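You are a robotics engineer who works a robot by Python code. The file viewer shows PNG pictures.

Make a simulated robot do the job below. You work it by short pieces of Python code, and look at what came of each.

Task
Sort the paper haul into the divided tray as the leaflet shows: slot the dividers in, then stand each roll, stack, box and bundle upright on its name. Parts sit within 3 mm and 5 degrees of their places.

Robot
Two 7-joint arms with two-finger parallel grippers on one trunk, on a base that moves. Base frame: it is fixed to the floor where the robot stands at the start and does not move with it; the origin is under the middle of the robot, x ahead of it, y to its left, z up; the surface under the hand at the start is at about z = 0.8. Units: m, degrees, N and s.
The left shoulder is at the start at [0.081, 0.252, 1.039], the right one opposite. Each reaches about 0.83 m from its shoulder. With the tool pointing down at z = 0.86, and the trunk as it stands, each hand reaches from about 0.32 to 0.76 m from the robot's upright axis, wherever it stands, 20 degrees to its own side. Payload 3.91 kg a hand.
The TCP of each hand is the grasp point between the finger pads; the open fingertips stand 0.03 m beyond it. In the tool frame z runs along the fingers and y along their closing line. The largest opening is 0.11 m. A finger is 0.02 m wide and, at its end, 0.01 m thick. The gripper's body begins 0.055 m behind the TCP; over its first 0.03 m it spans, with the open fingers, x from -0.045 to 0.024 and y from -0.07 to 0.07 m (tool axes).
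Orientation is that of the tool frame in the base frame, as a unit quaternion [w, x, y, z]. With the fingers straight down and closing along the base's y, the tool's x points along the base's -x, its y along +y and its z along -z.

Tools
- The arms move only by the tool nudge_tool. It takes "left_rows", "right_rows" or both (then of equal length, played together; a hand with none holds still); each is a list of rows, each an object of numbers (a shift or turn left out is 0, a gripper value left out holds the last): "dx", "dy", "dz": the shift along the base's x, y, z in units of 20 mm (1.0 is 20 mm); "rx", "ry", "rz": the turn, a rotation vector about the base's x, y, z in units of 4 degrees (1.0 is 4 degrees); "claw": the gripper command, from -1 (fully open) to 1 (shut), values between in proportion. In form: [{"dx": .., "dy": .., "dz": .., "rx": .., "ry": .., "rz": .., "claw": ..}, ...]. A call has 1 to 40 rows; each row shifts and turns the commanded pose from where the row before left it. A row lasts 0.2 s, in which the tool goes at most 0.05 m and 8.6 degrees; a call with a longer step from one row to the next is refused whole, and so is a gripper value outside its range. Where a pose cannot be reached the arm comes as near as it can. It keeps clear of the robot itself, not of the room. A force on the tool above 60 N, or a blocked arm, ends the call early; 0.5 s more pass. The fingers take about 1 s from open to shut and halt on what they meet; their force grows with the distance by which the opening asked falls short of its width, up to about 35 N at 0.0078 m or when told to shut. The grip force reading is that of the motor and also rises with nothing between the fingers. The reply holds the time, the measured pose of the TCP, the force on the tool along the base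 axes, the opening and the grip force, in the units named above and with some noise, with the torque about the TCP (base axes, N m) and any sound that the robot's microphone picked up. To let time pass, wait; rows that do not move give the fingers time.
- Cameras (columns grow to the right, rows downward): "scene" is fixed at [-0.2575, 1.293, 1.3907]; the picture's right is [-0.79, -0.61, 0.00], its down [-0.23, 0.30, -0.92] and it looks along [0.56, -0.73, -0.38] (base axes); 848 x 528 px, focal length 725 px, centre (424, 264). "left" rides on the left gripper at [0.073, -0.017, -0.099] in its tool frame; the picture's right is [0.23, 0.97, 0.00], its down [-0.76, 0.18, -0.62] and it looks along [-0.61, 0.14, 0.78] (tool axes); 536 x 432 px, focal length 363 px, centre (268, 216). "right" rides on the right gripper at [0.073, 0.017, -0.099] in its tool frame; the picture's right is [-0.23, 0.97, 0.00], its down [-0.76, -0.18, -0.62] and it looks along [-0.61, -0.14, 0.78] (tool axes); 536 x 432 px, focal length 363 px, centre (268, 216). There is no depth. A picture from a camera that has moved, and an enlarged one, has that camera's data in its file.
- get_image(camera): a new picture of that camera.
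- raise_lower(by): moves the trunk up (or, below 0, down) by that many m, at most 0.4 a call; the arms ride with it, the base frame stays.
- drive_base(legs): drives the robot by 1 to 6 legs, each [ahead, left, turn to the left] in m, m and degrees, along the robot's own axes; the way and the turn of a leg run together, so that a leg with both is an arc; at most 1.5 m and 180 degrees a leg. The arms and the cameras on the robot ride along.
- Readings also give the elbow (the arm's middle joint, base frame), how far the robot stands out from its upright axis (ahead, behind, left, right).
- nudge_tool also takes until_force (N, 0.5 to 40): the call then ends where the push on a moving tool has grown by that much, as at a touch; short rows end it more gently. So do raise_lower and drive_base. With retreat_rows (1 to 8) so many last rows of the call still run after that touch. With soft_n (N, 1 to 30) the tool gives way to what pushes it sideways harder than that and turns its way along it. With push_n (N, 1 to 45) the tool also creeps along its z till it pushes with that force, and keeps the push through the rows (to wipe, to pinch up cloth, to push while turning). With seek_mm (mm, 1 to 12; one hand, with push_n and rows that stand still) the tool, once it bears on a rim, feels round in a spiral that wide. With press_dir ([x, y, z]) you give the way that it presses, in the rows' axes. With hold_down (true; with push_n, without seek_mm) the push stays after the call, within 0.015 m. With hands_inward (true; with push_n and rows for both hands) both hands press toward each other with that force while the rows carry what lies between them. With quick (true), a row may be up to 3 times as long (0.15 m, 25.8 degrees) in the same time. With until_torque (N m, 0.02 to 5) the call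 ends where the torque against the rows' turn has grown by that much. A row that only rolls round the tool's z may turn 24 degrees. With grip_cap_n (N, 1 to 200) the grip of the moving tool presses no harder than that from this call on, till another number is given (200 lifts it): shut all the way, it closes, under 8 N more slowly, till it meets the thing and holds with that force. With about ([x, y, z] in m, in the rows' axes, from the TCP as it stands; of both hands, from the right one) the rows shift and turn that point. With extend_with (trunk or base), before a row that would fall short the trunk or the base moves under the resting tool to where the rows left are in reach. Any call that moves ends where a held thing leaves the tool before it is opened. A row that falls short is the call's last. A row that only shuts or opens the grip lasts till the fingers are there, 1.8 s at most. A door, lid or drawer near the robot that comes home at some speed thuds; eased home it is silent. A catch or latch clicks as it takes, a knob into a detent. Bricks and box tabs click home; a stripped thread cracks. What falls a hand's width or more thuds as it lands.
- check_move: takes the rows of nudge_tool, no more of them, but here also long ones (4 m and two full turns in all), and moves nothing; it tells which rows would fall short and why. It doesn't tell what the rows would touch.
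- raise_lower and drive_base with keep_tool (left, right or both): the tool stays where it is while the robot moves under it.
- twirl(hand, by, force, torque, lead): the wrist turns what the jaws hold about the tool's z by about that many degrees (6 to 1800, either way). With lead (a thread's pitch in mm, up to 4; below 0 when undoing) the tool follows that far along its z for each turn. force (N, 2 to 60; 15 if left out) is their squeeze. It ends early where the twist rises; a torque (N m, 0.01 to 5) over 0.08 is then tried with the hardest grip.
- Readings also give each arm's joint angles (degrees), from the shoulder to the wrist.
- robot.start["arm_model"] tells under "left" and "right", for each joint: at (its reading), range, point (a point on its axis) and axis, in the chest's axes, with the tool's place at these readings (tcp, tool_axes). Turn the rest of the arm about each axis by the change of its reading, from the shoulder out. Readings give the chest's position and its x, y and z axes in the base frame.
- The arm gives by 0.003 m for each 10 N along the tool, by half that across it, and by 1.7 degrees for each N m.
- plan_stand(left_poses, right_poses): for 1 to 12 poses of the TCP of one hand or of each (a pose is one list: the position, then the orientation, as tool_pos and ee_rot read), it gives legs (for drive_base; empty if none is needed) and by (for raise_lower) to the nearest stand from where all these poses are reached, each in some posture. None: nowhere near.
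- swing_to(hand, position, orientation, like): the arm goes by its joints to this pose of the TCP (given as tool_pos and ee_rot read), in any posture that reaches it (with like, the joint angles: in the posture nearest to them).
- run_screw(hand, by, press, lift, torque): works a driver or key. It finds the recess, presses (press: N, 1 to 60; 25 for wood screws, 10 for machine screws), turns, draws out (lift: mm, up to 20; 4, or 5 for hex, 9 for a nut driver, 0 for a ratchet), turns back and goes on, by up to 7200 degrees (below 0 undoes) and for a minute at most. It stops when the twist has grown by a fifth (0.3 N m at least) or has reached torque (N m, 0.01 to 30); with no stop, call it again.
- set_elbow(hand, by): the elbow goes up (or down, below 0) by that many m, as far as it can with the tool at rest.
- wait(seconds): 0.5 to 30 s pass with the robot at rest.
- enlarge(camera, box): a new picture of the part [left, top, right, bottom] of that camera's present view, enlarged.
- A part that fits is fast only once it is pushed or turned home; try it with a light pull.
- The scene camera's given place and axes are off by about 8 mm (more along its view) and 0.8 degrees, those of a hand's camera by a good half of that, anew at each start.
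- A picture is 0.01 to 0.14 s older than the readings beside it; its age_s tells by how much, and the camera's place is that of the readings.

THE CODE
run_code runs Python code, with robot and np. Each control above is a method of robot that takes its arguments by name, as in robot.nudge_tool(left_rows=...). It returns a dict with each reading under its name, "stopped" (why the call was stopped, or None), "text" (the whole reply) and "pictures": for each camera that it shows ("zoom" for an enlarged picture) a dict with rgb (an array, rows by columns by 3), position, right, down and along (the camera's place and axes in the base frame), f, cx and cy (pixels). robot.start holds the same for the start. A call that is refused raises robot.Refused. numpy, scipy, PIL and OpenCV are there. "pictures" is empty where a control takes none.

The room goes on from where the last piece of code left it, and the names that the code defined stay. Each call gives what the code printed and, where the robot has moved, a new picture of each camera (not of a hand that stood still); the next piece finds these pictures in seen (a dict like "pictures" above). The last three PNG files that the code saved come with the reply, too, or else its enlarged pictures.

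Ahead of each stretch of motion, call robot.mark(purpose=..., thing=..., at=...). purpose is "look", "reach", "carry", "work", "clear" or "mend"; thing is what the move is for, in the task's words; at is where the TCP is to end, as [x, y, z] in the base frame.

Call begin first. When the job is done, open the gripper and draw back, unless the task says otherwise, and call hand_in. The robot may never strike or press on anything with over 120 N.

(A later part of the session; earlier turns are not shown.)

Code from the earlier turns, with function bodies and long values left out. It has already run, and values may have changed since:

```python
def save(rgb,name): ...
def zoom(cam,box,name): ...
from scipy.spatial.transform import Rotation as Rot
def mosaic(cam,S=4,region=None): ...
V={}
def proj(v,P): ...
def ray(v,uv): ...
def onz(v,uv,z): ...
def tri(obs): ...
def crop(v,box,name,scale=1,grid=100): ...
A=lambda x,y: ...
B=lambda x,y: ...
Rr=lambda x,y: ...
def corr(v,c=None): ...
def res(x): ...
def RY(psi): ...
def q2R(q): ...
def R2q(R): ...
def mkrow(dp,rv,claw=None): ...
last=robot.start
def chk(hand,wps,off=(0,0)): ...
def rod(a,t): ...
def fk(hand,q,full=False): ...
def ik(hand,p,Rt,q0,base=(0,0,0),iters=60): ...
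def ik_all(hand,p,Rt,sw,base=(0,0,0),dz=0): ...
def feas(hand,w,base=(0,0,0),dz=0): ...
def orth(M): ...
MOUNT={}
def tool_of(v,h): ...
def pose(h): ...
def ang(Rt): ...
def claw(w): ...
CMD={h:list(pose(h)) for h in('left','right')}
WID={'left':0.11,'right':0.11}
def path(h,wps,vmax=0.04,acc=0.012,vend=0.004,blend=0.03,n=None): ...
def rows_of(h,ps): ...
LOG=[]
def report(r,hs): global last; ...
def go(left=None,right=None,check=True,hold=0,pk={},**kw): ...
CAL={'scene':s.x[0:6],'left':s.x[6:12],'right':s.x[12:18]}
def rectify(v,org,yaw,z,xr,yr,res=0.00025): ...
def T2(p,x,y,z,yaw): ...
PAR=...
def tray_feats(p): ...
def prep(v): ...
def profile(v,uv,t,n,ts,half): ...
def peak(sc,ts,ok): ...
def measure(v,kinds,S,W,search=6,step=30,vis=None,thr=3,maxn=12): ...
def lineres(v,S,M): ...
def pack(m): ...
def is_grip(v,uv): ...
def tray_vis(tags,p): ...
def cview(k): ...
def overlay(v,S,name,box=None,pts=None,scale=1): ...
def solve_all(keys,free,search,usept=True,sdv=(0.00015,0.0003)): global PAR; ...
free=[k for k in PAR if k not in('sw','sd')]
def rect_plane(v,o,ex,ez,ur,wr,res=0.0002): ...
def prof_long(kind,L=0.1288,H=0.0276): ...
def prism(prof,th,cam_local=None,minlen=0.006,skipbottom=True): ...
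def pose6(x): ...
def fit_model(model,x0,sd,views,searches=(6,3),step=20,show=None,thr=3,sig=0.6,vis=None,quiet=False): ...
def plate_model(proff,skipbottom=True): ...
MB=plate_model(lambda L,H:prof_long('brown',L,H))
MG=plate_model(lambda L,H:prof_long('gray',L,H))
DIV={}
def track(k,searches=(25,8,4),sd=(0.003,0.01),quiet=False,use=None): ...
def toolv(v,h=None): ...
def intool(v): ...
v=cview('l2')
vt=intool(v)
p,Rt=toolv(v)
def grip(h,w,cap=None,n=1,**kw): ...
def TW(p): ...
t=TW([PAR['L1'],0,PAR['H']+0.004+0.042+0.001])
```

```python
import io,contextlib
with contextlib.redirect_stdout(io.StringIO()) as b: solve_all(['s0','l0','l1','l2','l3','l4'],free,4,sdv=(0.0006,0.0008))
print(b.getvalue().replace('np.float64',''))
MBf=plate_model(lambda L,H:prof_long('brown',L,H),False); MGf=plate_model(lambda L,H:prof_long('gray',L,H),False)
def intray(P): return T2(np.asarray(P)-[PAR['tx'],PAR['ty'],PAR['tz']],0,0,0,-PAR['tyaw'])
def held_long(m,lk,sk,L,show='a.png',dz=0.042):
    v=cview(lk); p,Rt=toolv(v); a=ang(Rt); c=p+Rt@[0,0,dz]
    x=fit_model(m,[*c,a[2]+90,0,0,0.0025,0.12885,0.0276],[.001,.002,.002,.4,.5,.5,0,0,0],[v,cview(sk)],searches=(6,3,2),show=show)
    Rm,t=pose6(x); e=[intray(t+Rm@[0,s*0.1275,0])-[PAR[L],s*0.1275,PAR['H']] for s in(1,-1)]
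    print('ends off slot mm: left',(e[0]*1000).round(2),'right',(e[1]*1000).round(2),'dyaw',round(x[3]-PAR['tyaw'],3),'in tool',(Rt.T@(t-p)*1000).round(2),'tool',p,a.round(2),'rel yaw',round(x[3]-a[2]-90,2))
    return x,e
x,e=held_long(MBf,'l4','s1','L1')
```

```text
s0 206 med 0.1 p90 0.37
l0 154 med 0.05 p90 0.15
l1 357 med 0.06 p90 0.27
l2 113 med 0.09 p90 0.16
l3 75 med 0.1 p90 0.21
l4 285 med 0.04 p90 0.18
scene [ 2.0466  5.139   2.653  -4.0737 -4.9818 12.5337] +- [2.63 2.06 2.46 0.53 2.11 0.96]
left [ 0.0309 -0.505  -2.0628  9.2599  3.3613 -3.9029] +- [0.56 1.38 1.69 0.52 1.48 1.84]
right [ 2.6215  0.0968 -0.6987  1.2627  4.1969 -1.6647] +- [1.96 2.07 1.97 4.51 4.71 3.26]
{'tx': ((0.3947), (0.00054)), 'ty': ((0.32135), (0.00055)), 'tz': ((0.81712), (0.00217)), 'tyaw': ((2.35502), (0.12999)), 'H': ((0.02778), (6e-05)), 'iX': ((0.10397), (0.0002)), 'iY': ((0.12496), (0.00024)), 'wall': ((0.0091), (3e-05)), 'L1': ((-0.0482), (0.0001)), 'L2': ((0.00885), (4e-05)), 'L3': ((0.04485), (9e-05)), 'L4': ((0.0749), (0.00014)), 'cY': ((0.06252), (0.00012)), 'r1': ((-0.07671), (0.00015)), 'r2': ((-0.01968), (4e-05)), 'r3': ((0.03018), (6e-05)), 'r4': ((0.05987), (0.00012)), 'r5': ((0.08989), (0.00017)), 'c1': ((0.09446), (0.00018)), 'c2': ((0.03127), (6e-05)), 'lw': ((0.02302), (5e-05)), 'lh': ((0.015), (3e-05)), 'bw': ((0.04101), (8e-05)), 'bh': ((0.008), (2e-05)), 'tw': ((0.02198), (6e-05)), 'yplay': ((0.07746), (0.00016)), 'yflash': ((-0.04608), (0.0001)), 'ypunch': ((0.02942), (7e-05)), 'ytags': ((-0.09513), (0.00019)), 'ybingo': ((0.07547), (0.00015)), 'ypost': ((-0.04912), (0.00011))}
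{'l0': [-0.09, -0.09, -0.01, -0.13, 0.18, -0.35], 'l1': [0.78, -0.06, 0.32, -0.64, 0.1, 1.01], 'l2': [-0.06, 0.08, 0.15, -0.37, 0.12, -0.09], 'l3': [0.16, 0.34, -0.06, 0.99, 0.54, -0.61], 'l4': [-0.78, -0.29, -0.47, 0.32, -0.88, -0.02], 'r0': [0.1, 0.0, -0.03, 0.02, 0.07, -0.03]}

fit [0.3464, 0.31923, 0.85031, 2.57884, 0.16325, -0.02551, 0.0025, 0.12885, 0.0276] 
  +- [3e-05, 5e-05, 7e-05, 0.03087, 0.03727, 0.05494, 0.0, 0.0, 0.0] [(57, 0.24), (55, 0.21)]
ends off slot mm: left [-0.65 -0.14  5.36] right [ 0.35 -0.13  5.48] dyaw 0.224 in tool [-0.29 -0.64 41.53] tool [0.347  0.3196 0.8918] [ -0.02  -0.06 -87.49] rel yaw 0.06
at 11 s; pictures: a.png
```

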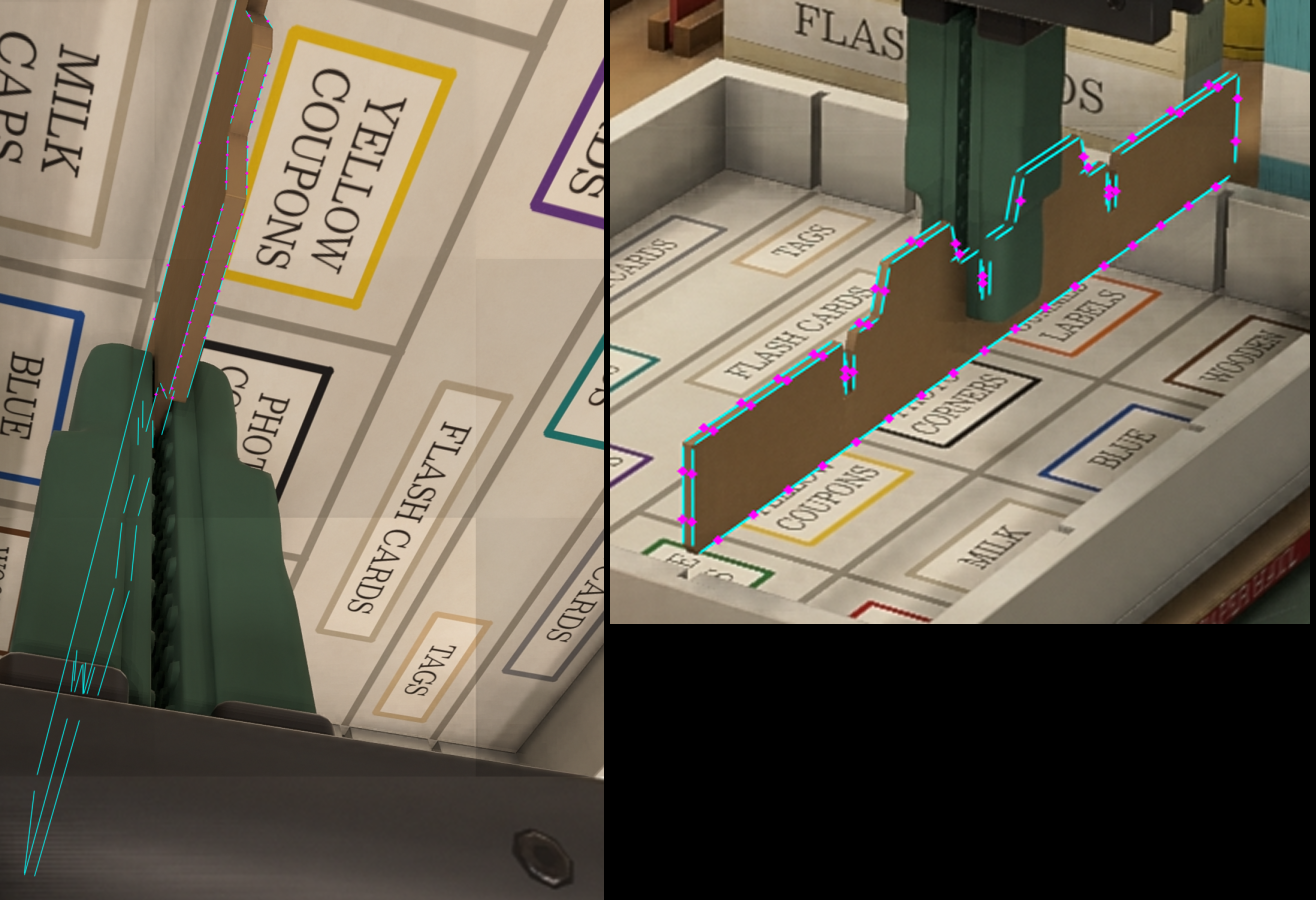

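```python
def steps(h,dzs,corr_p=(0,0,0),corr_r=(0,0,0),ncorr=2,w=None,hold=0,**kw):
    """vertical steps; the correction (m, deg) is blended into the first rows"""
    p,Rt=CMD[h]; ps=[]; z=0
    for i,dz in enumerate(dzs):
        z+=dz; f=min(1,(i+1)/ncorr)
        ps.append((p+f*np.array(corr_p)+[0,0,z],Rot.from_rotvec(f*np.radians(corr_r)).as_matrix()@Rt,WID[h] if w is None else w))
    ps+=[ps[-1]]*hold
    r=robot.nudge_tool(**{h+'_rows':rows_of(h,ps)},**kw); CMD[h]=[ps[-1][0],ps[-1][1]]; WID[h]=ps[-1][2]; report(r,[h])
    if r['stopped']: CMD[h]=list(pose(h))
    return r
robot.mark(purpose='work',thing='slot the first brown divider in',at=[0.347,0.3197,0.858])
r=steps('left',[-.0015,-.0015,-.001,-.001,-.001,-.0015,-.002],(0.00015,0.00014,0),(0,0,-0.22),until_force=3)
```

```text
t=12.5 left cam-tool [0.3471 0.3209 0.8818] [  0.01  -0.03 -87.98] | read [0.3468, 0.3174, 0.8822] [ -0.08  -0.08 -87.89] | cmd [0.3467 0.3199 0.8823] [  0.     0.   -87.87]
   F [0.1, -0.7, -0.4] T [0.02, -0.02, -0.02] w 0.0017 g 35.0 q [5.8, 110.5, 29.0, 140.0, 101.4, -75.9, -29.4] stop=None
   >> left joints allow a turn about the tool's z of : [140.0, -220.0]
at 12 s; pictures: scene, left
```

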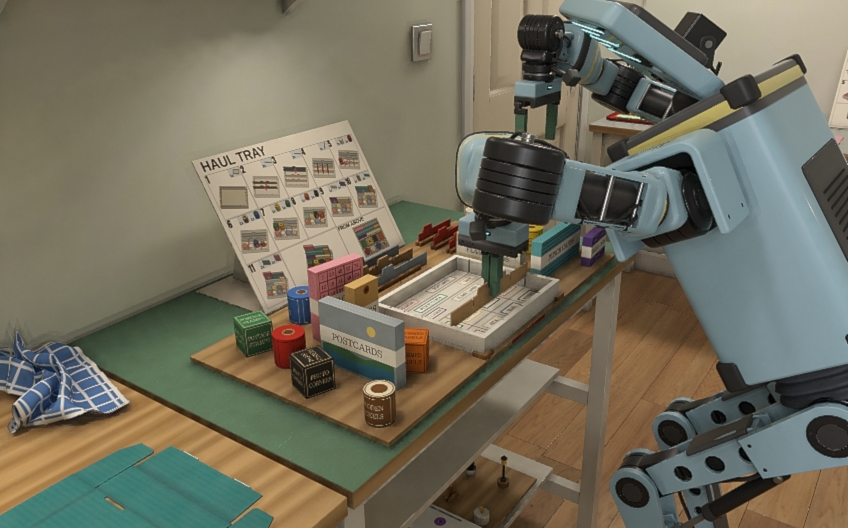

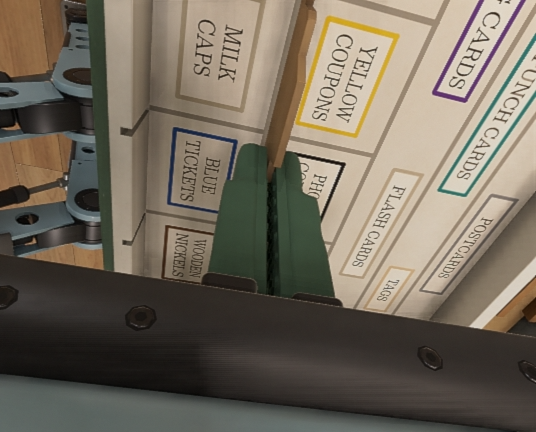

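```python
NV=[10]
def snap(h,region=None,S=4,trk=True,use=None):
    NV[0]+=1; k=h[0]+str(NV[0])
    if region is None: region=[370,230,570,370] if h=='scene' else [0,0,536,320]
    V[k]=mosaic(h,S,region); prep(V[k])
    if h!='scene':
        V[k]['rd']={a:last[a] for a in last if a.startswith(h)}
        if trk: track(k,use=use)
    return k
lk=snap('left'); sk=snap('scene')
x,e=held_long(MBf,lk,sk,'L1')
```

```text
track l11 277 med 0.05 p80 0.12 d [-0.61  0.59  0.34 -0.32  0.79  0.23] +- [0.06 0.06 0.03 0.33 0.3  0.19]
fit [0.34622, 0.31973, 0.84051, 2.26626, 0.09901, -0.00638, 0.0025, 0.12885, 0.0276] 
  +- [3e-05, 5e-05, 8e-05, 0.03033, 0.03698, 0.05787, 0.0, 0.0, 0.0] [(59, 0.26), (57, 0.19)]
ends off slot mm: left [-0.11  0.38 -4.4 ] right [-0.51  0.38 -4.37] dyaw -0.089 in tool [-0.29 -0.66 41.41] tool [0.3468 0.32   0.8819] [  0.    -0.08 -87.97] rel yaw 0.23
at 12 s; pictures: a.png
```

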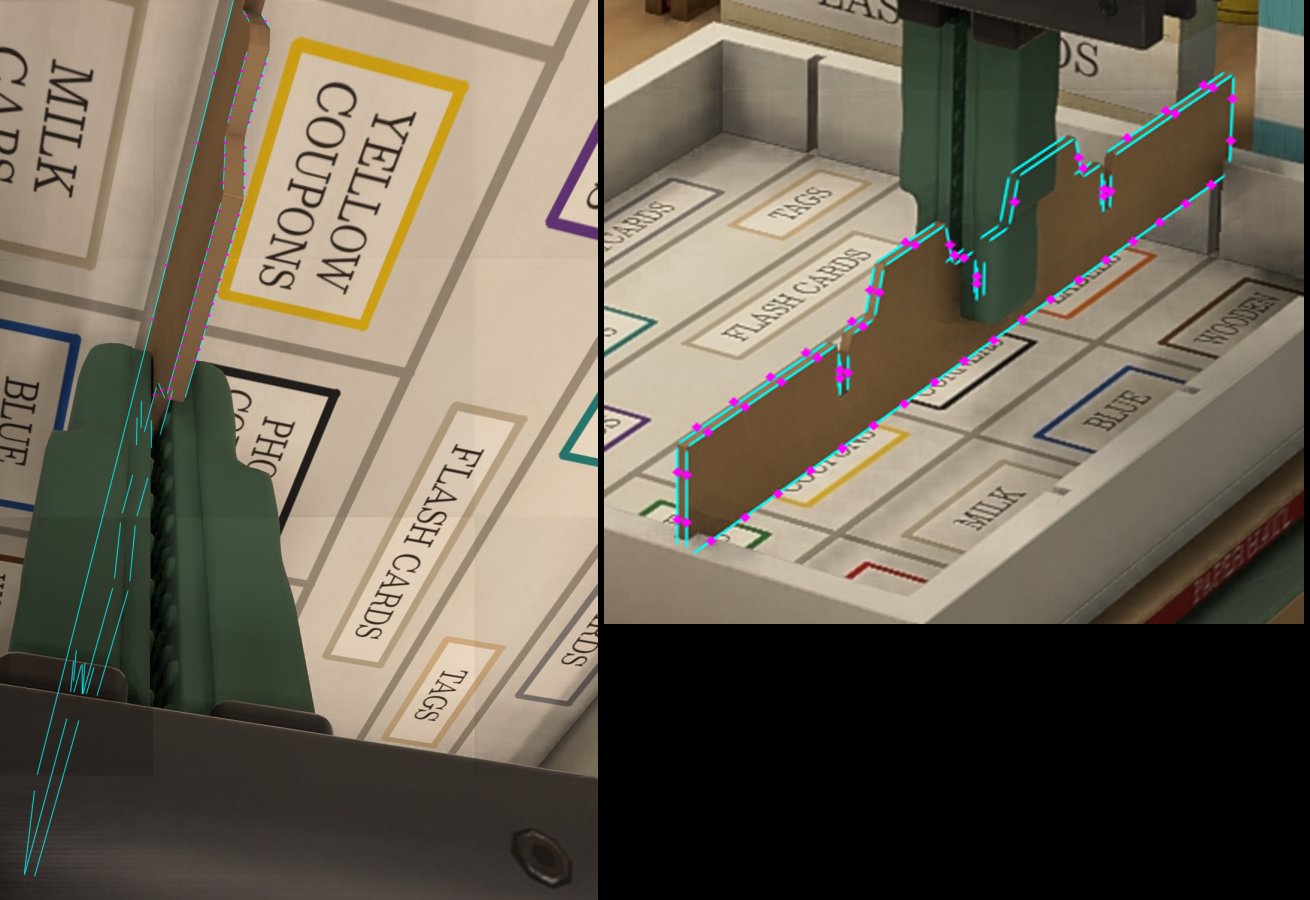

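```python
r=steps('left',[-.003,-.004,-.005,-.005,-.004,-.002,-.0015,-.001],(0.0002,-0.0003,0),(0,0,0.05),hold=2,until_force=10)
lk=snap('left'); sk=snap('scene')
x,e=held_long(MBf,lk,sk,'L1')
```

```text
t=14.6 left cam-tool [0.3463 0.319  0.8585] [  0.03  -0.22 -87.89] | read [0.3471, 0.3191, 0.8602] [  0.01  -0.32 -87.89] | cmd [0.3469 0.3196 0.8568] [  0.     0.   -87.82]
   F [0.3, 2.5, 5.6] T [0.01, -0.01, 0.04] w 0.0017 g 35.1 q [2.4, 111.0, 27.3, 140.5, 97.1, -72.6, -28.1] stop=None
   >> left joints allow a turn about the tool's z of : [140.0, -200.0]
track l13 249 med 0.05 p80 0.11 d [ 0.82 -0.1  -0.94 -0.06 -0.38  1.06] +- [0.05 0.06 0.03 0.33 0.28 0.18]
fit [0.34661, 0.31924, 0.81703, 2.41395, 0.0919, 0.21533, 0.0025, 0.12885, 0.0276] 
  +- [4e-05, 8e-05, 8e-05, 0.03948, 0.04386, 0.06995, 0.0, 0.0, 0.0] [(56, 0.44), (46, 0.26)]
ends off slot mm: left [ -0.07  -0.13 -27.39] right [  0.19  -0.12 -28.35] dyaw 0.059 in tool [-0.63 -0.43 42.2 ] tool [0.3468 0.3199 0.8592] [  0.03  -0.24 -87.95] rel yaw 0.36
at 15 s; pictures: scene, left, a.png
```

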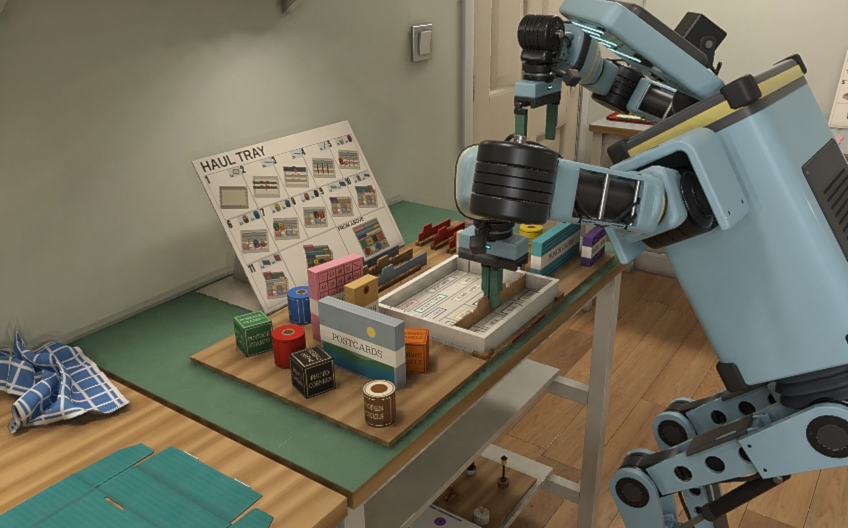

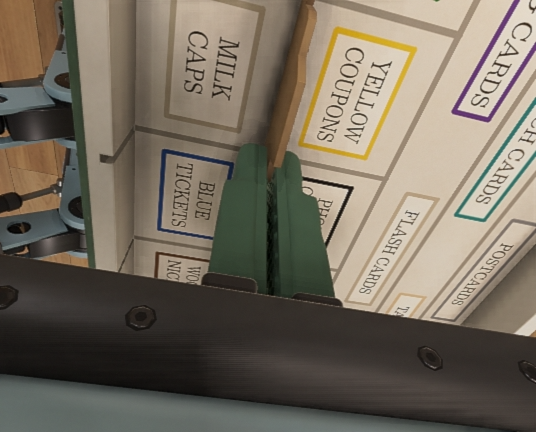

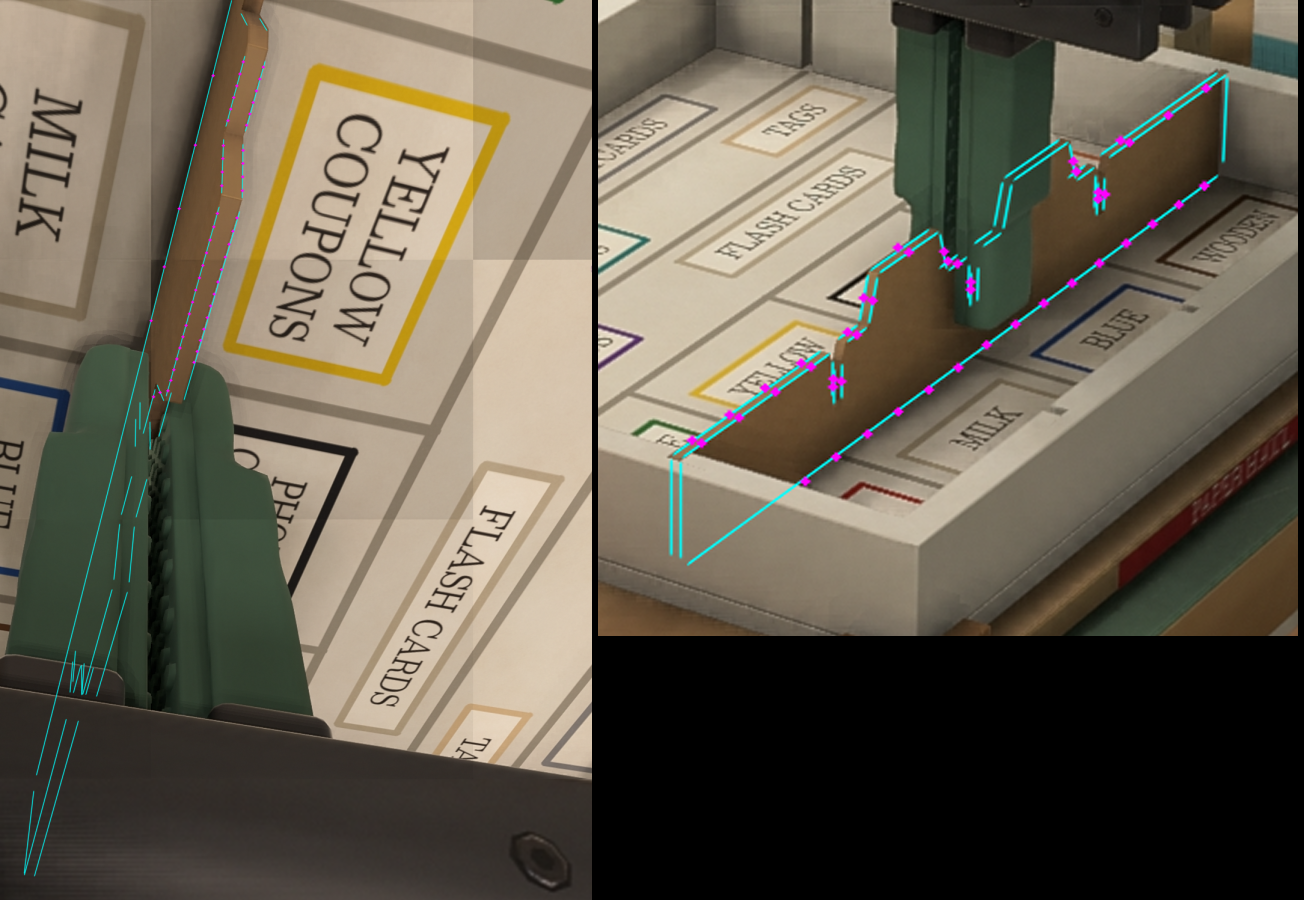

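```python
r=steps('left',[-.002,-.0015],hold=2)
r=steps('left',[.003,.0025,.001,.001],hold=2)
```

```text
t=15.5 left cam-tool [0.3464 0.3189 0.8585] [  0.03  -0.18 -87.91] | read [0.3471, 0.319, 0.8601] [ -0.08  -0.24 -87.89] | cmd [0.3469 0.3196 0.8533] [  0.     0.   -87.82]
   F [-1.4, 2.4, 15.2] T [-0.02, 0.08, 0.02] w 0.0017 g 35.1 q [2.3, 111.1, 27.3, 140.3, 97.1, -72.5, -28.2] stop=None
   >> left joints allow a turn about the tool's z of : [140.0, -200.0]
t=16.8 left cam-tool [0.3469 0.3212 0.8589] [  0.06  -0.07 -87.81] | read [0.3476, 0.3194, 0.8601] [  0.     0.   -87.73] | cmd [0.3469 0.3196 0.8608] [  0.     0.   -87.82]
   F [0.6, 0.3, -0.9] T [0.0, 0.0, 0.02] w 0.0017 g 34.5 q [2.7, 110.9, 27.2, 140.4, 97.5, -72.9, -28.4] stop=None
   >> left joints allow a turn about the tool's z of : [140.0, -200.0]
at 17 s; pictures: scene
```

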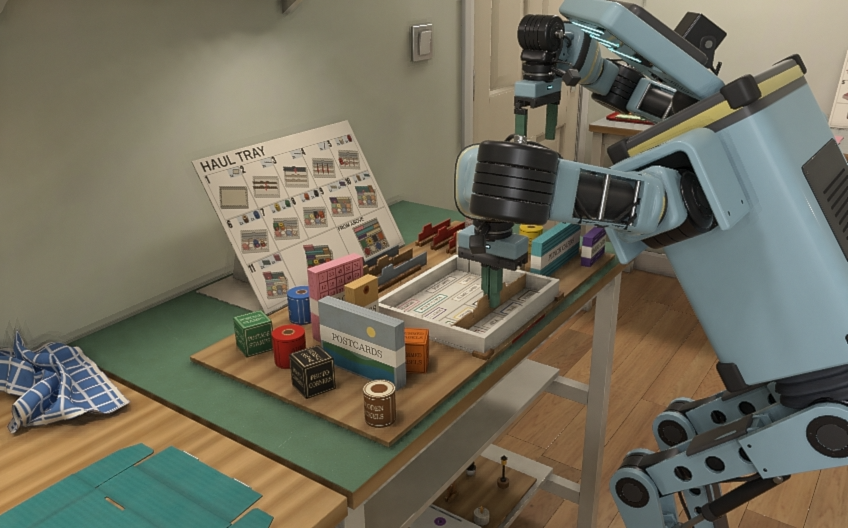

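```python
r=steps('left',[.0015],hold=3)
lk=snap('left'); sk=snap('scene'); track(sk,(4,3))
x,e=held_long(MBf,lk,sk,'L1')
```

```text
t=17.7 left cam-tool [0.3465 0.3205 0.8614] [  0.02  -0.   -88.01] | read [0.3473, 0.3182, 0.863] [  0.    -0.16 -87.89] | cmd [0.3469 0.3196 0.8623] [  0.     0.   -87.82]
   F [-0.4, -0.5, 0.2] T [0.0, 0.01, -0.01] w 0.0017 g 34.6 q [2.8, 111.1, 27.4, 140.3, 97.8, -73.0, -28.4] stop=None
   >> left joints allow a turn about the tool's z of : [140.0, -200.0]
track l15 253 med 0.05 p80 0.11 d [ 0.26  0.73  0.05 -0.6   0.73  0.14] +- [0.05 0.06 0.03 0.34 0.28 0.18]
track s16 165 med 0.11 p80 0.26 d [ 0.32  0.    0.58 -0.02 -0.27  0.17] +- [0.91 0.73 0.81 0.55 0.71 0.36]
fit [0.34659, 0.31968, 0.81869, 2.26163, 0.31119, 0.72279, 0.0025, 0.12885, 0.0276] 
  +- [4e-05, 7e-05, 0.00011, 0.04117, 0.04253, 0.0736, 0.0, 0.0, 0.0] [(56, 0.48), (36, 0.47)]
ends off slot mm: left [  0.27   0.3  -24.6 ] right [ -0.16   0.32 -27.82] dyaw -0.093 in tool [-0.22 -0.5  43.15] tool [0.347  0.3199 0.8618] [ -0.    -0.05 -87.99] rel yaw 0.25
at 18 s; pictures: scene, a.png
```

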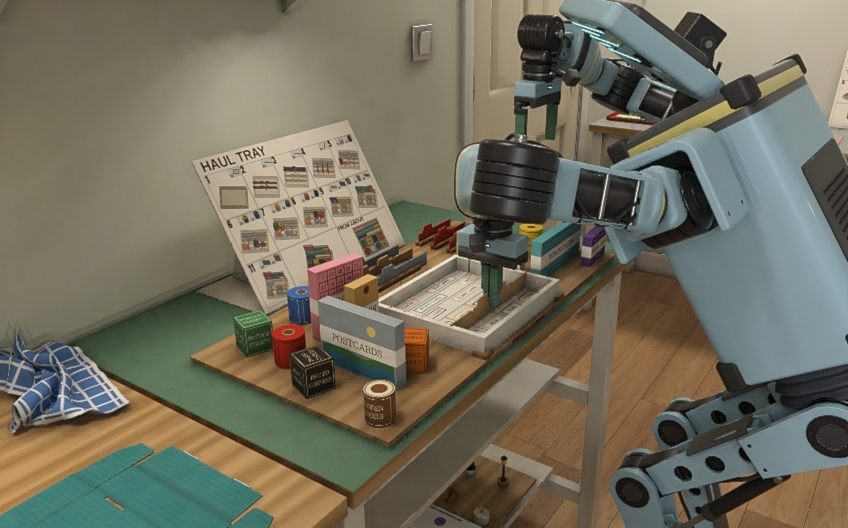

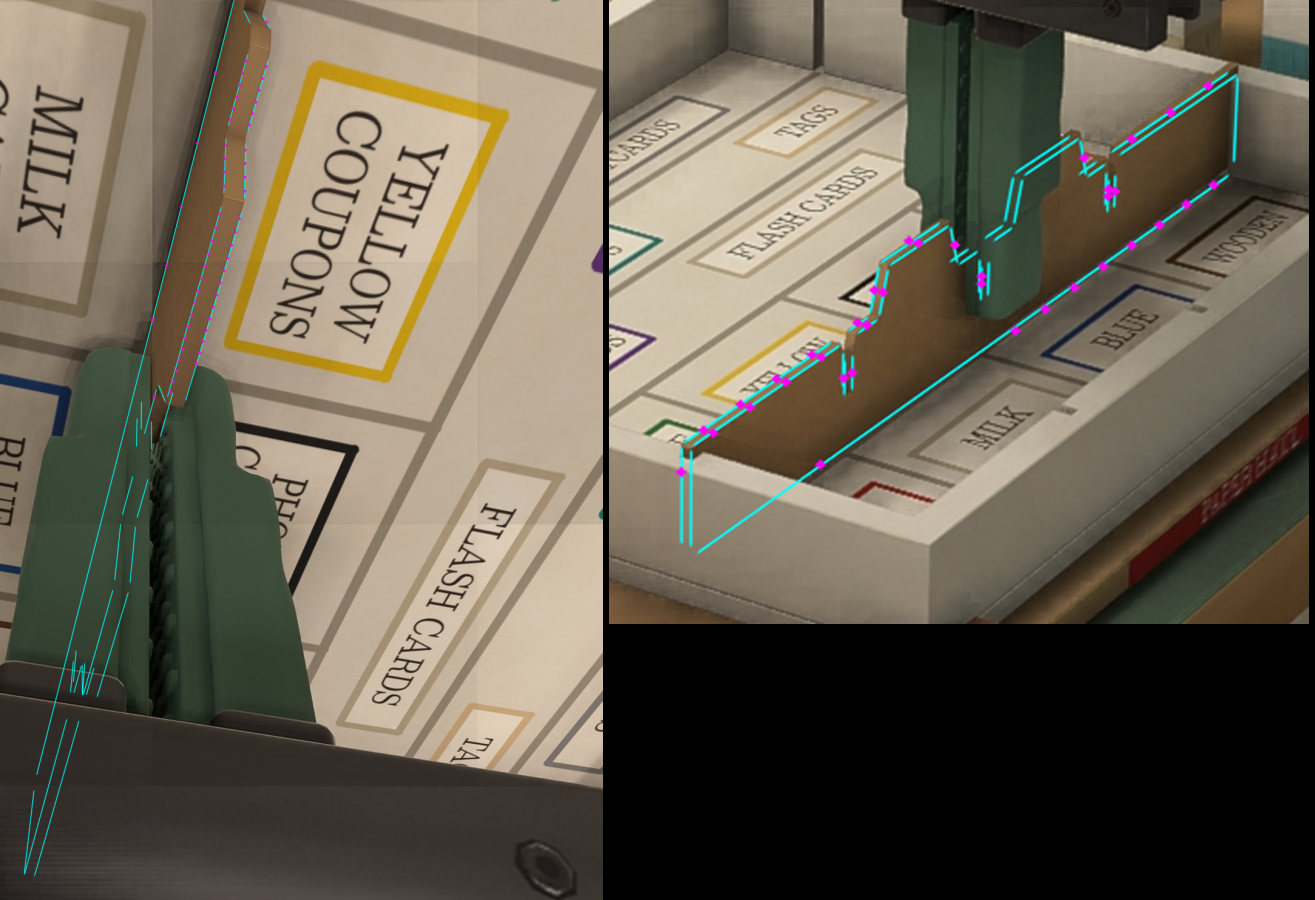

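```python
for h,p,Rt,r_ in LOG[-5:]:
    P,T=fk('left',r_['left_joint angles']); print(np.array(r_['chest position'])+np.array(r_['chest axes']).T@P,r_['left_tool_pos'],r_['left_wrist_force'])
robot.mark(purpose='work',thing='press the first brown divider home',at=[0.347,0.3197,0.859])
r=steps('left',[.004,.007,.007,.003,-.003,-.007,-.007,-.004,-.003,-.003,-.003,-.003],hold=3)
for dz in([.004,.004,.002],[.0008],[.0008]):
    r=steps('left',dz,hold=4)
    if r['left_wrist_force'][2]<-1.8: break
```

```text
[0.3474 0.318  0.8815] [0.3468, 0.3174, 0.8822] [0.1, -0.7, -0.4]
[0.3472 0.3176 0.8588] [0.3471, 0.3191, 0.8602] [0.3, 2.5, 5.6]
[0.3478 0.3184 0.8589] [0.3471, 0.319, 0.8601] [-1.4, 2.4, 15.2]
[0.3464 0.3181 0.8613] [0.3476, 0.3194, 0.8601] [0.6, 0.3, -0.9]
[0.3471 0.3179 0.8628] [0.3473, 0.3182, 0.863] [-0.4, -0.5, 0.2]
t=20.9 left cam-tool [0.3471 0.3199 0.8596] [  0.09  -0.29 -88.03] | read [0.3473, 0.318, 0.8597] [  0.09  -0.4  -88.06] | cmd [0.3469 0.3196 0.8503] [  0.     0.   -87.82]
   F [-3.0, 5.1, 27.5] T [-0.09, 0.09, 0.06] w 0.0017 g 35.3 q [2.5, 111.4, 26.9, 140.2, 97.1, -72.2, -28.3] stop=None
   >> left joints allow a turn about the tool's z of : [140.0, -200.0]
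t=22.4 left cam-tool [0.3464 0.3206 0.8581] [  0.06  -0.06 -87.88] | read [0.3471, 0.3188, 0.8601] [ -0.08  -0.08 -87.73] | cmd [0.3469 0.3196 0.8603] [  0.     0.   -87.82]
   F [0.9, 0.8, -0.6] T [0.0, 0.02, 0.03] w 0.0017 g 34.5 q [2.9, 111.2, 26.7, 140.5, 97.4, -72.5, -28.2] stop=None
   >> left joints allow a turn about the tool's z of : [140.0, -200.0]
t=23.5 left cam-tool [0.3455 0.3205 0.8601] [  0.05  -0.09 -87.91] | read [0.3477, 0.3187, 0.8611] [  0.08  -0.08 -87.73] | cmd [0.3469 0.3196 0.8611] [  0.     0.   -87.82]
   F [0.1, -0.8, -0.3] T [-0.02, -0.03, 0.04] w 0.0017 g 34.3 q [3.1, 111.2, 26.7, 140.4, 97.6, -72.6, -28.3] stop=None
   >> left joints allow a turn about the tool's z of : [140.0, -200.0]
t=24.6 left cam-tool [0.3462 0.3208 0.8615] [  0.12  -0.01 -87.95] | read [0.347, 0.319, 0.8622] [  0.08  -0.08 -87.73] | cmd [0.3469 0.3196 0.8619] [  0.     0.   -87.82]
   F [0.5, 0.1, 0.1] T [0.0, 0.01, 0.01] w 0.0017 g 35.0 q [3.3, 111.2, 26.8, 140.4, 97.8, -72.7, -28.4] stop=None
   >> left joints allow a turn about the tool's z of : [140.0, -200.0]
at 25 s; pictures: scene
```

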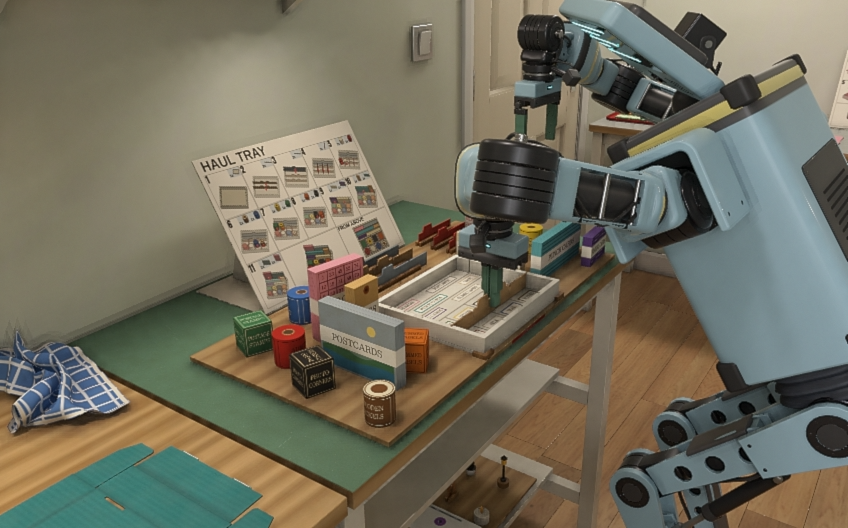

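```python
s0=cview('s0'); a=onz(s0,B(322,306),0.803); b=onz(s0,A(218,177),0.803); e_=(b-a)/np.linalg.norm(b-a)
for o,uv in((a,(193*4,161*4)),(b,(349*4,121*4))):
    d=ray(s0,uv); print('leaflet',o,s0['position']+d*((o-s0['position'])@e_)/(d@e_))
print(toolv(cview('l3'))[0])
for n,m in(('gr1',MG),('br2',MB),('gr2',MG)):
    x0=DIV[n].copy(); x0[2]=0.8111; x0[3:6]=[2.36,0,0]
    DIV[n]=fit_model(m,x0,[.002,.002,.0005,.3,.3,.1,0,0,0],[cview(k) for k in('l0','l1','l2','l3','s0')],searches=(6,4,2))
def fetch_long(n,name,L):
    d=DIV[n]; psi=d[3]-90; p=CMD['left'][0]; g=np.array([d[0]+0.0002,d[1],0.8540])
    robot.mark(purpose='reach',thing=name,at=g.tolist())
    go(left=[(p[0],p[1],0.908),(g[0],g[1],0.908,psi,0.014),(*g,)],pk=dict(blend=0.018,vmax=0.04,acc=0.009,vend=0.003))
    r=grip('left',0); assert 0.0008<r['left_width']<0.003
    t=TW([PAR[L],0,PAR['H']+0.003+0.0425])
    robot.mark(purpose='carry',thing=name,at=[float(t[0]),float(t[1]),0.86])
    go(left=[(g[0],g[1],0.914),(t[0],t[1],0.914,PAR['tyaw']-90-0.15),(t[0]+0.0002,t[1]+0.0003,t[2])],pk=dict(blend=0.015,vmax=0.035,acc=0.008,vend=0.003))
r=steps('left',[-.002,-.0012])
robot.mark(purpose='clear',thing='first brown divider',at=[0.347,0.32,0.908])
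r=grip('left',0.012)
fetch_long('br2','second brown divider','L2')
lk=snap('left',use=('floor','rimi','rimo','slot')); sk=snap('scene')
x,e=held_long(MBf,lk,sk,'L2')
```

```text
leaflet [0.6859 0.54   0.803 ] [0.8334 0.5454 1.0643]
leaflet [0.701  0.1224 0.803 ] [0.8458 0.1277 1.0631]
[0.5396 0.3278 0.8533]
fit [0.57482, 0.32837, 0.8106, 2.30805, 0.23345, -0.10343, 0.00251, 0.12887, 0.02762] 
  +- [5e-05, 6e-05, 9e-05, 0.02444, 0.0632, 0.05311, 0.0, 0.0, 0.0] [(67, 0.09), (95, 0.12), (52, 0.27), (61, 0.21), (20, 0.31)]
fit [0.61046, 0.33027, 0.81132, 2.28742, 0.29539, -0.11407, 0.00249, 0.12888, 0.02761] 
  +- [4e-05, 2e-05, 4e-05, 0.02116, 0.07211, 0.03295, 0.0, 0.0, 0.0] [(47, 0.28), (78, 0.08), (83, 1.37), (105, 0.37), (33, 0.63)]
fit [0.64673, 0.33167, 0.81123, 2.40469, 0.09265, -0.01439, 0.0025, 0.12896, 0.0276] 
  +- [6e-05, 5e-05, 6e-05, 0.04135, 0.12263, 0.05628, 0.0, 0.0, 0.0] [(50, 0.44), (76, 0.19), (76, 0.74), (34, 0.54), (22, 0.63)]
t=25.3 left cam-tool [0.3458 0.3214 0.859 ] [  0.05  -0.05 -87.97] | read [0.3462, 0.3187, 0.8588] [  0.08  -0.08 -87.73] | cmd [0.3469 0.3196 0.8587] [  0.     0.   -87.82]
   F [0.1, 0.0, 3.3] T [0.1, -0.02, -0.04] w 0.0017 g 35.3 q [2.9, 111.3, 26.7, 140.4, 97.3, -72.4, -28.3] stop=None
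   >> left joints allow a turn about the tool's z of : [140.0, -200.0]
t=25.9 left cam-tool [0.3464 0.3202 0.8583] [  0.15   0.   -88.08] | read [0.3475, 0.3194, 0.8582] [  0.16   0.   -87.73] | cmd [0.3469 0.3196 0.8587] [  0.     0.   -87.82]
   F [-0.2, -0.6, -0.1] T [0.03, 0.0, 0.03] w 0.0121 g 0.1 q [2.7, 111.3, 26.6, 140.4, 97.1, -72.2, -28.2] stop=None
   >> left joints allow a turn about the tool's z of : [140.0, -200.0]
t=29.2 left cam-tool [0.6109 0.3311 0.854 ] [  0.18  -0.   -87.47] | read [0.6118, 0.3295, 0.8545] [  0.17  -0.16 -87.41] | cmd [0.6107 0.3303 0.854 ] [  0.     0.   -87.71]
   F [0.4, -0.9, -0.4] T [-0.04, -0.01, -0.01] w 0.0141 g 0.1 q [-32.6, 140.9, 50.0, 77.6, 114.1, -71.4, -59.3] stop=None
   >> left joints allow a turn about the tool's z of : [110.0, -230.0]
t=29.7 left cam-tool [0.6104 0.3311 0.8538] [  0.18   0.08 -87.48] | read [0.6114, 0.3294, 0.8544] [  0.16   0.   -87.41] | cmd [0.6107 0.3303 0.854 ] [  0.     0.   -87.71]
   F [-1.1, -0.8, 0.0] T [-0.02, 0.05, 0.02] w 0.002 g 34.8 q [-32.6, 141.0, 50.0, 77.6, 114.1, -71.5, -59.3] stop=None
   >> left joints allow a turn about the tool's z of : [110.0, -230.0]
t=32.6 left cam-tool [0.4032 0.3222 0.8899] [  0.11  -0.07 -87.44] | read [0.4046, 0.3205, 0.8908] [  0.17  -0.16 -87.41] | cmd [0.4037 0.322  0.8904] [  0.     0.   -87.79]
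   F [-0.7, 0.3, -0.4] T [-0.02, 0.02, 0.02] w 0.002 g 35.2 q [-8.0, 114.7, 42.6, 128.6, 103.1, -77.5, -33.5] stop=None
   >> left joints allow a turn about the tool's z of : [140.0, -220.0]
track l17 239 med 0.05 p80 0.09 d [ 0.85  0.51  0.49  1.47 -0.08  0.07] +- [0.06 0.07 0.03 0.35 0.27 0.2 ]
fit [0.40351, 0.32155, 0.84792, 2.58077, 0.18477, 0.02633, 0.0025, 0.12885, 0.0276] 
  +- [3e-05, 5e-05, 7e-05, 0.03257, 0.03792, 0.05618, 0.0, 0.0, 0.0] [(59, 0.32), (53, 0.24)]
ends off slot mm: left [-0.55 -0.16  3.08] right [ 0.46 -0.16  2.96] dyaw 0.226 in tool [-0.47 -0.66 41.79] tool [0.4041 0.3219 0.8897] [  0.19  -0.04 -87.45] rel yaw 0.03
at 33 s; pictures: scene, left, a.png
```

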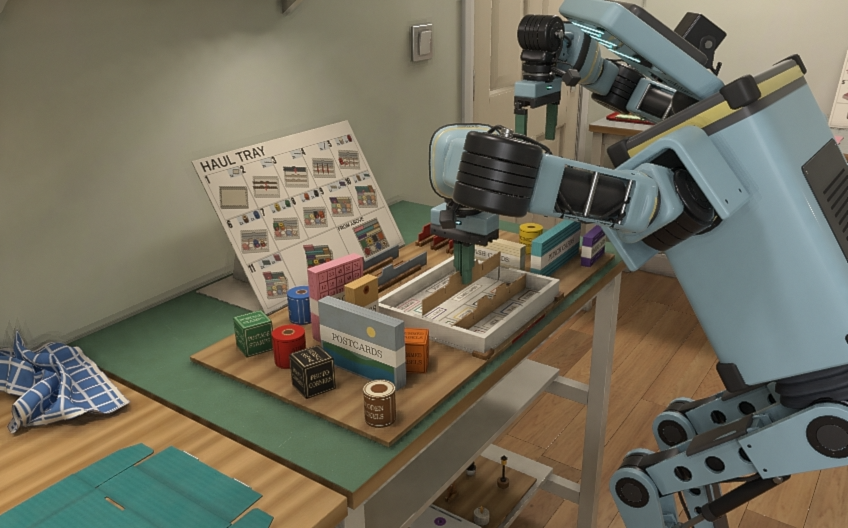

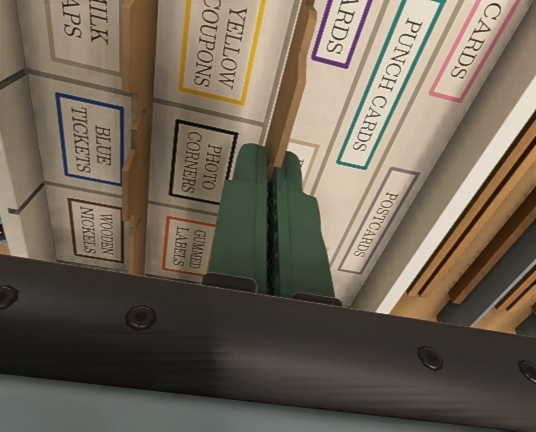

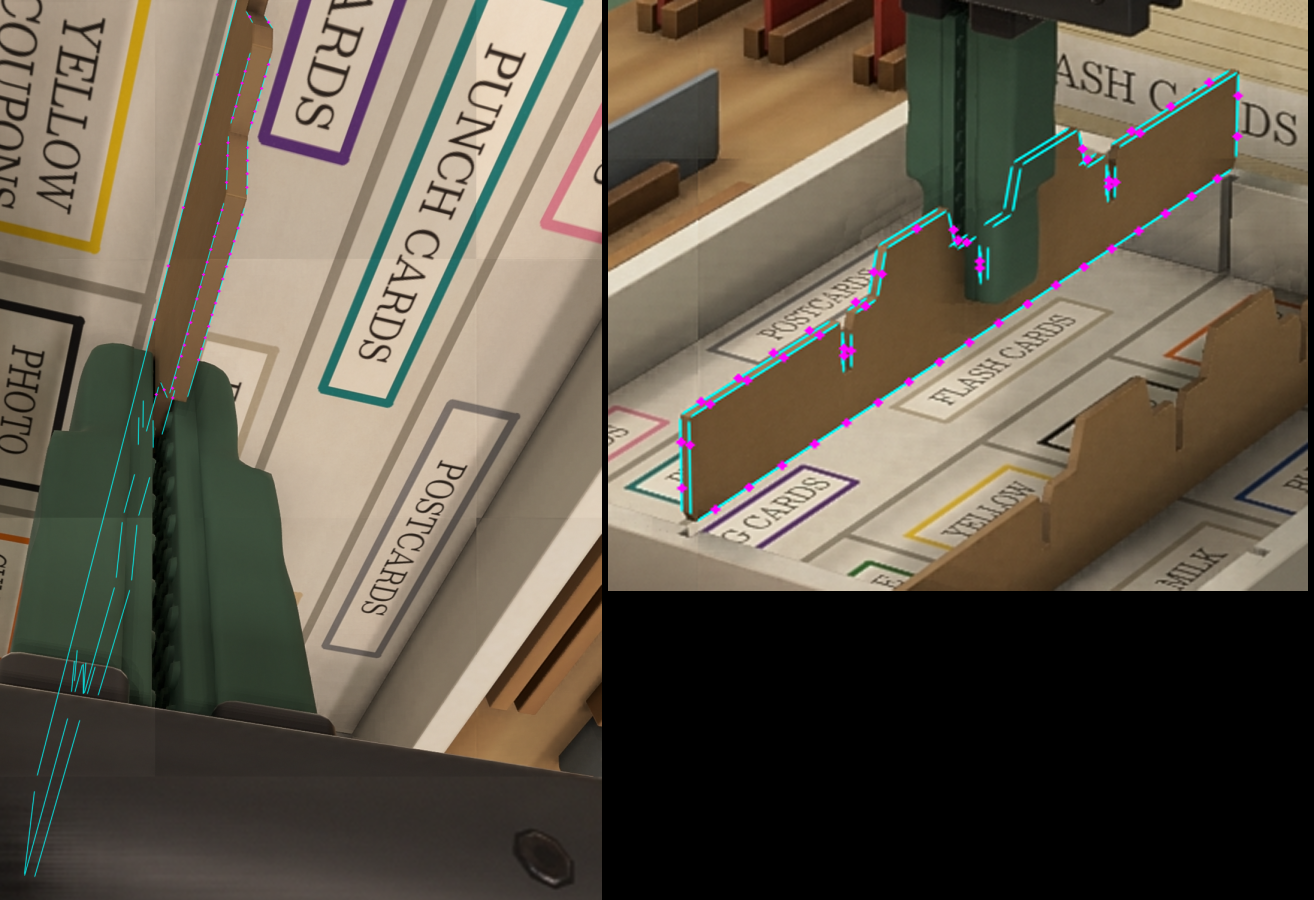

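```python
def insert_long(x,e,name,gain=0.8):
    m=(e[0]+e[1])/2; cp=T2([-m[0],-m[1],0],0,0,0,PAR['tyaw']); dy=-(x[3]-PAR['tyaw'])*gain
    z0=CMD['left'][0][2]; h=min(e[0][2],e[1][2])
    robot.mark(purpose='work',thing='slot the '+name+' in',at=[float(CMD['left'][0][0]),float(CMD['left'][0][1]),0.859])
    dz=[-(h-0.0012)*.6,-(h-0.0012)*.4,-.0006,-.001,-.001,-.0015,-.002,-.003,-.004,-.005,-.005,-.003,-.002,-.0012,-.001]
    r=steps('left',dz,cp,(0,0,dy),hold=1,until_force=5)
    print('went down',z0-r['left_tool_pos'][2],'of',h+PAR['H']); return r
r=insert_long(x,e,'second brown divider')
```

```text
t=35.9 left cam-tool [0.4041 0.321  0.8598] [  0.18  -0.05 -87.96] | read [0.4045, 0.32, 0.86] [  0.17  -0.16 -87.89] | cmd [0.4038 0.3222 0.8583] [  0.     0.   -87.98]
   F [-0.5, 0.7, 1.3] T [0.02, 0.03, -0.03] w 0.002 g 35.4 q [-11.6, 115.2, 40.4, 129.0, 99.0, -73.3, -32.9] stop=None
   >> left joints allow a turn about the tool's z of : [140.0, -220.0]
went down 0.03039424434534377 of 0.030742884866809095
at 36 s; pictures: scene, left
```

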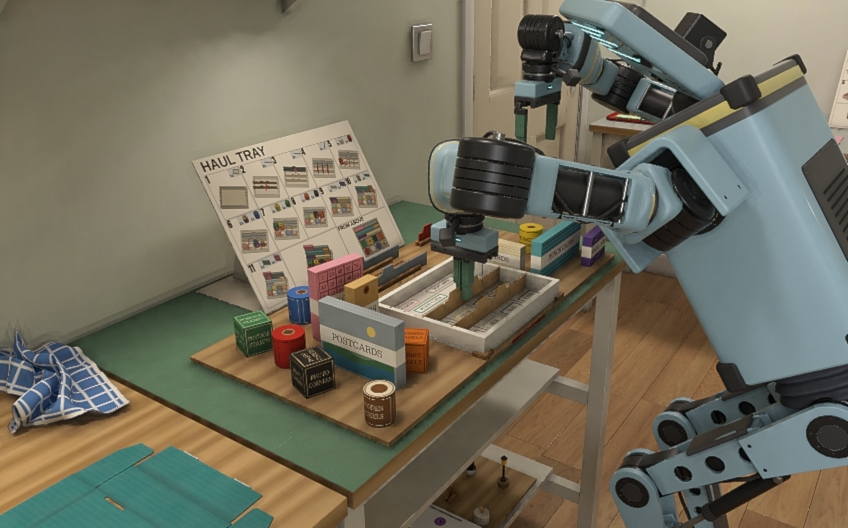

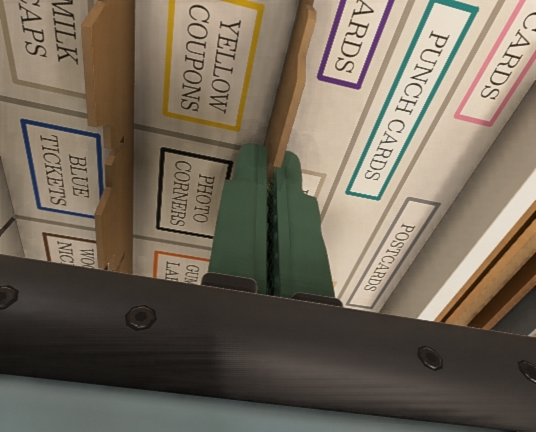

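```python
robot.mark(purpose='clear',thing='second brown divider',at=[0.404,0.322,0.908])
r=grip('left',0.012)
fetch_long('gr1','first grey divider','L3')
lk=snap('left',use=('floor','rimi','rimo','slot')); sk=snap('scene')
x,e=held_long(MGf,lk,sk,'L3')
```

```text
t=36.5 left cam-tool [0.4043 0.3229 0.8587] [  0.12  -0.2  -87.84] | read [0.4047, 0.3209, 0.8579] [  0.17  -0.16 -87.89] | cmd [0.4038 0.3222 0.8583] [  0.     0.   -87.98]
   F [0.0, 0.2, 0.8] T [-0.04, -0.01, 0.03] w 0.0121 g 0.0 q [-11.7, 115.2, 40.4, 129.0, 98.9, -73.2, -32.8] stop=None
   >> left joints allow a turn about the tool's z of : [140.0, -220.0]
t=39.2 left cam-tool [0.5743 0.3275 0.8532] [  0.08   0.04 -87.83] | read [0.5749, 0.3262, 0.8535] [  0.16   0.   -87.73] | cmd [0.575  0.3284 0.854 ] [  0.     0.   -87.69]
   F [-0.6, -0.2, -0.6] T [0.0, 0.0, 0.01] w 0.013 g 0.0 q [-28.7, 136.4, 47.8, 88.7, 111.5, -69.6, -54.0] stop=None
   >> left joints allow a turn about the tool's z of : [120.0, -230.0]
t=40.0 left cam-tool [0.5751 0.3286 0.8537] [  0.11  -0.12 -87.39] | read [0.5751, 0.3263, 0.8534] [  0.08  -0.08 -87.25] | cmd [0.575  0.3284 0.854 ] [  0.     0.   -87.69]
   F [0.6, -0.2, 0.9] T [0.01, 0.01, -0.07] w 0.0018 g 34.9 q [-28.7, 136.4, 47.7, 88.7, 111.5, -69.5, -53.6] stop=None
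   >> left joints allow a turn about the tool's z of : [120.0, -230.0]
t=42.5 left cam-tool [0.4396 0.3238 0.8899] [  0.19   0.11 -87.76] | read [0.4397, 0.3233, 0.8901] [  0.     0.   -87.89] | cmd [0.4397 0.3235 0.8904] [  0.     0.   -87.79]
   F [-0.7, -0.2, -0.2] T [0.01, 0.0, 0.04] w 0.0017 g 35.6 q [-11.9, 119.4, 43.9, 120.8, 104.9, -75.4, -38.0] stop=None
   >> left joints allow a turn about the tool's z of : [130.0, -220.0]
track l19 182 med 0.05 p80 0.09 d [ 0.78 -0.24 -0.16 -1.53 -0.6   1.16] +- [0.09 0.09 0.04 0.49 0.39 0.26]
fit [0.43922, 0.3235, 0.84781, 1.21685, 0.38472, -0.86889, 0.0025, 0.12885, 0.0276] 
  +- [7e-05, 0.00016, 8e-05, 0.05176, 0.09665, 0.06501, 0.0, 0.0, 0.0] [(17, 0.71), (39, 0.19)]
ends off slot mm: left [2.23 0.29 0.98] right [-2.81  0.37  4.85] dyaw -1.138 in tool [-0.63 -0.94 42.21] tool [0.4402 0.3241 0.89  ] [  0.11   0.07 -87.83] rel yaw -0.95
at 43 s; pictures: scene, left, a.png
```

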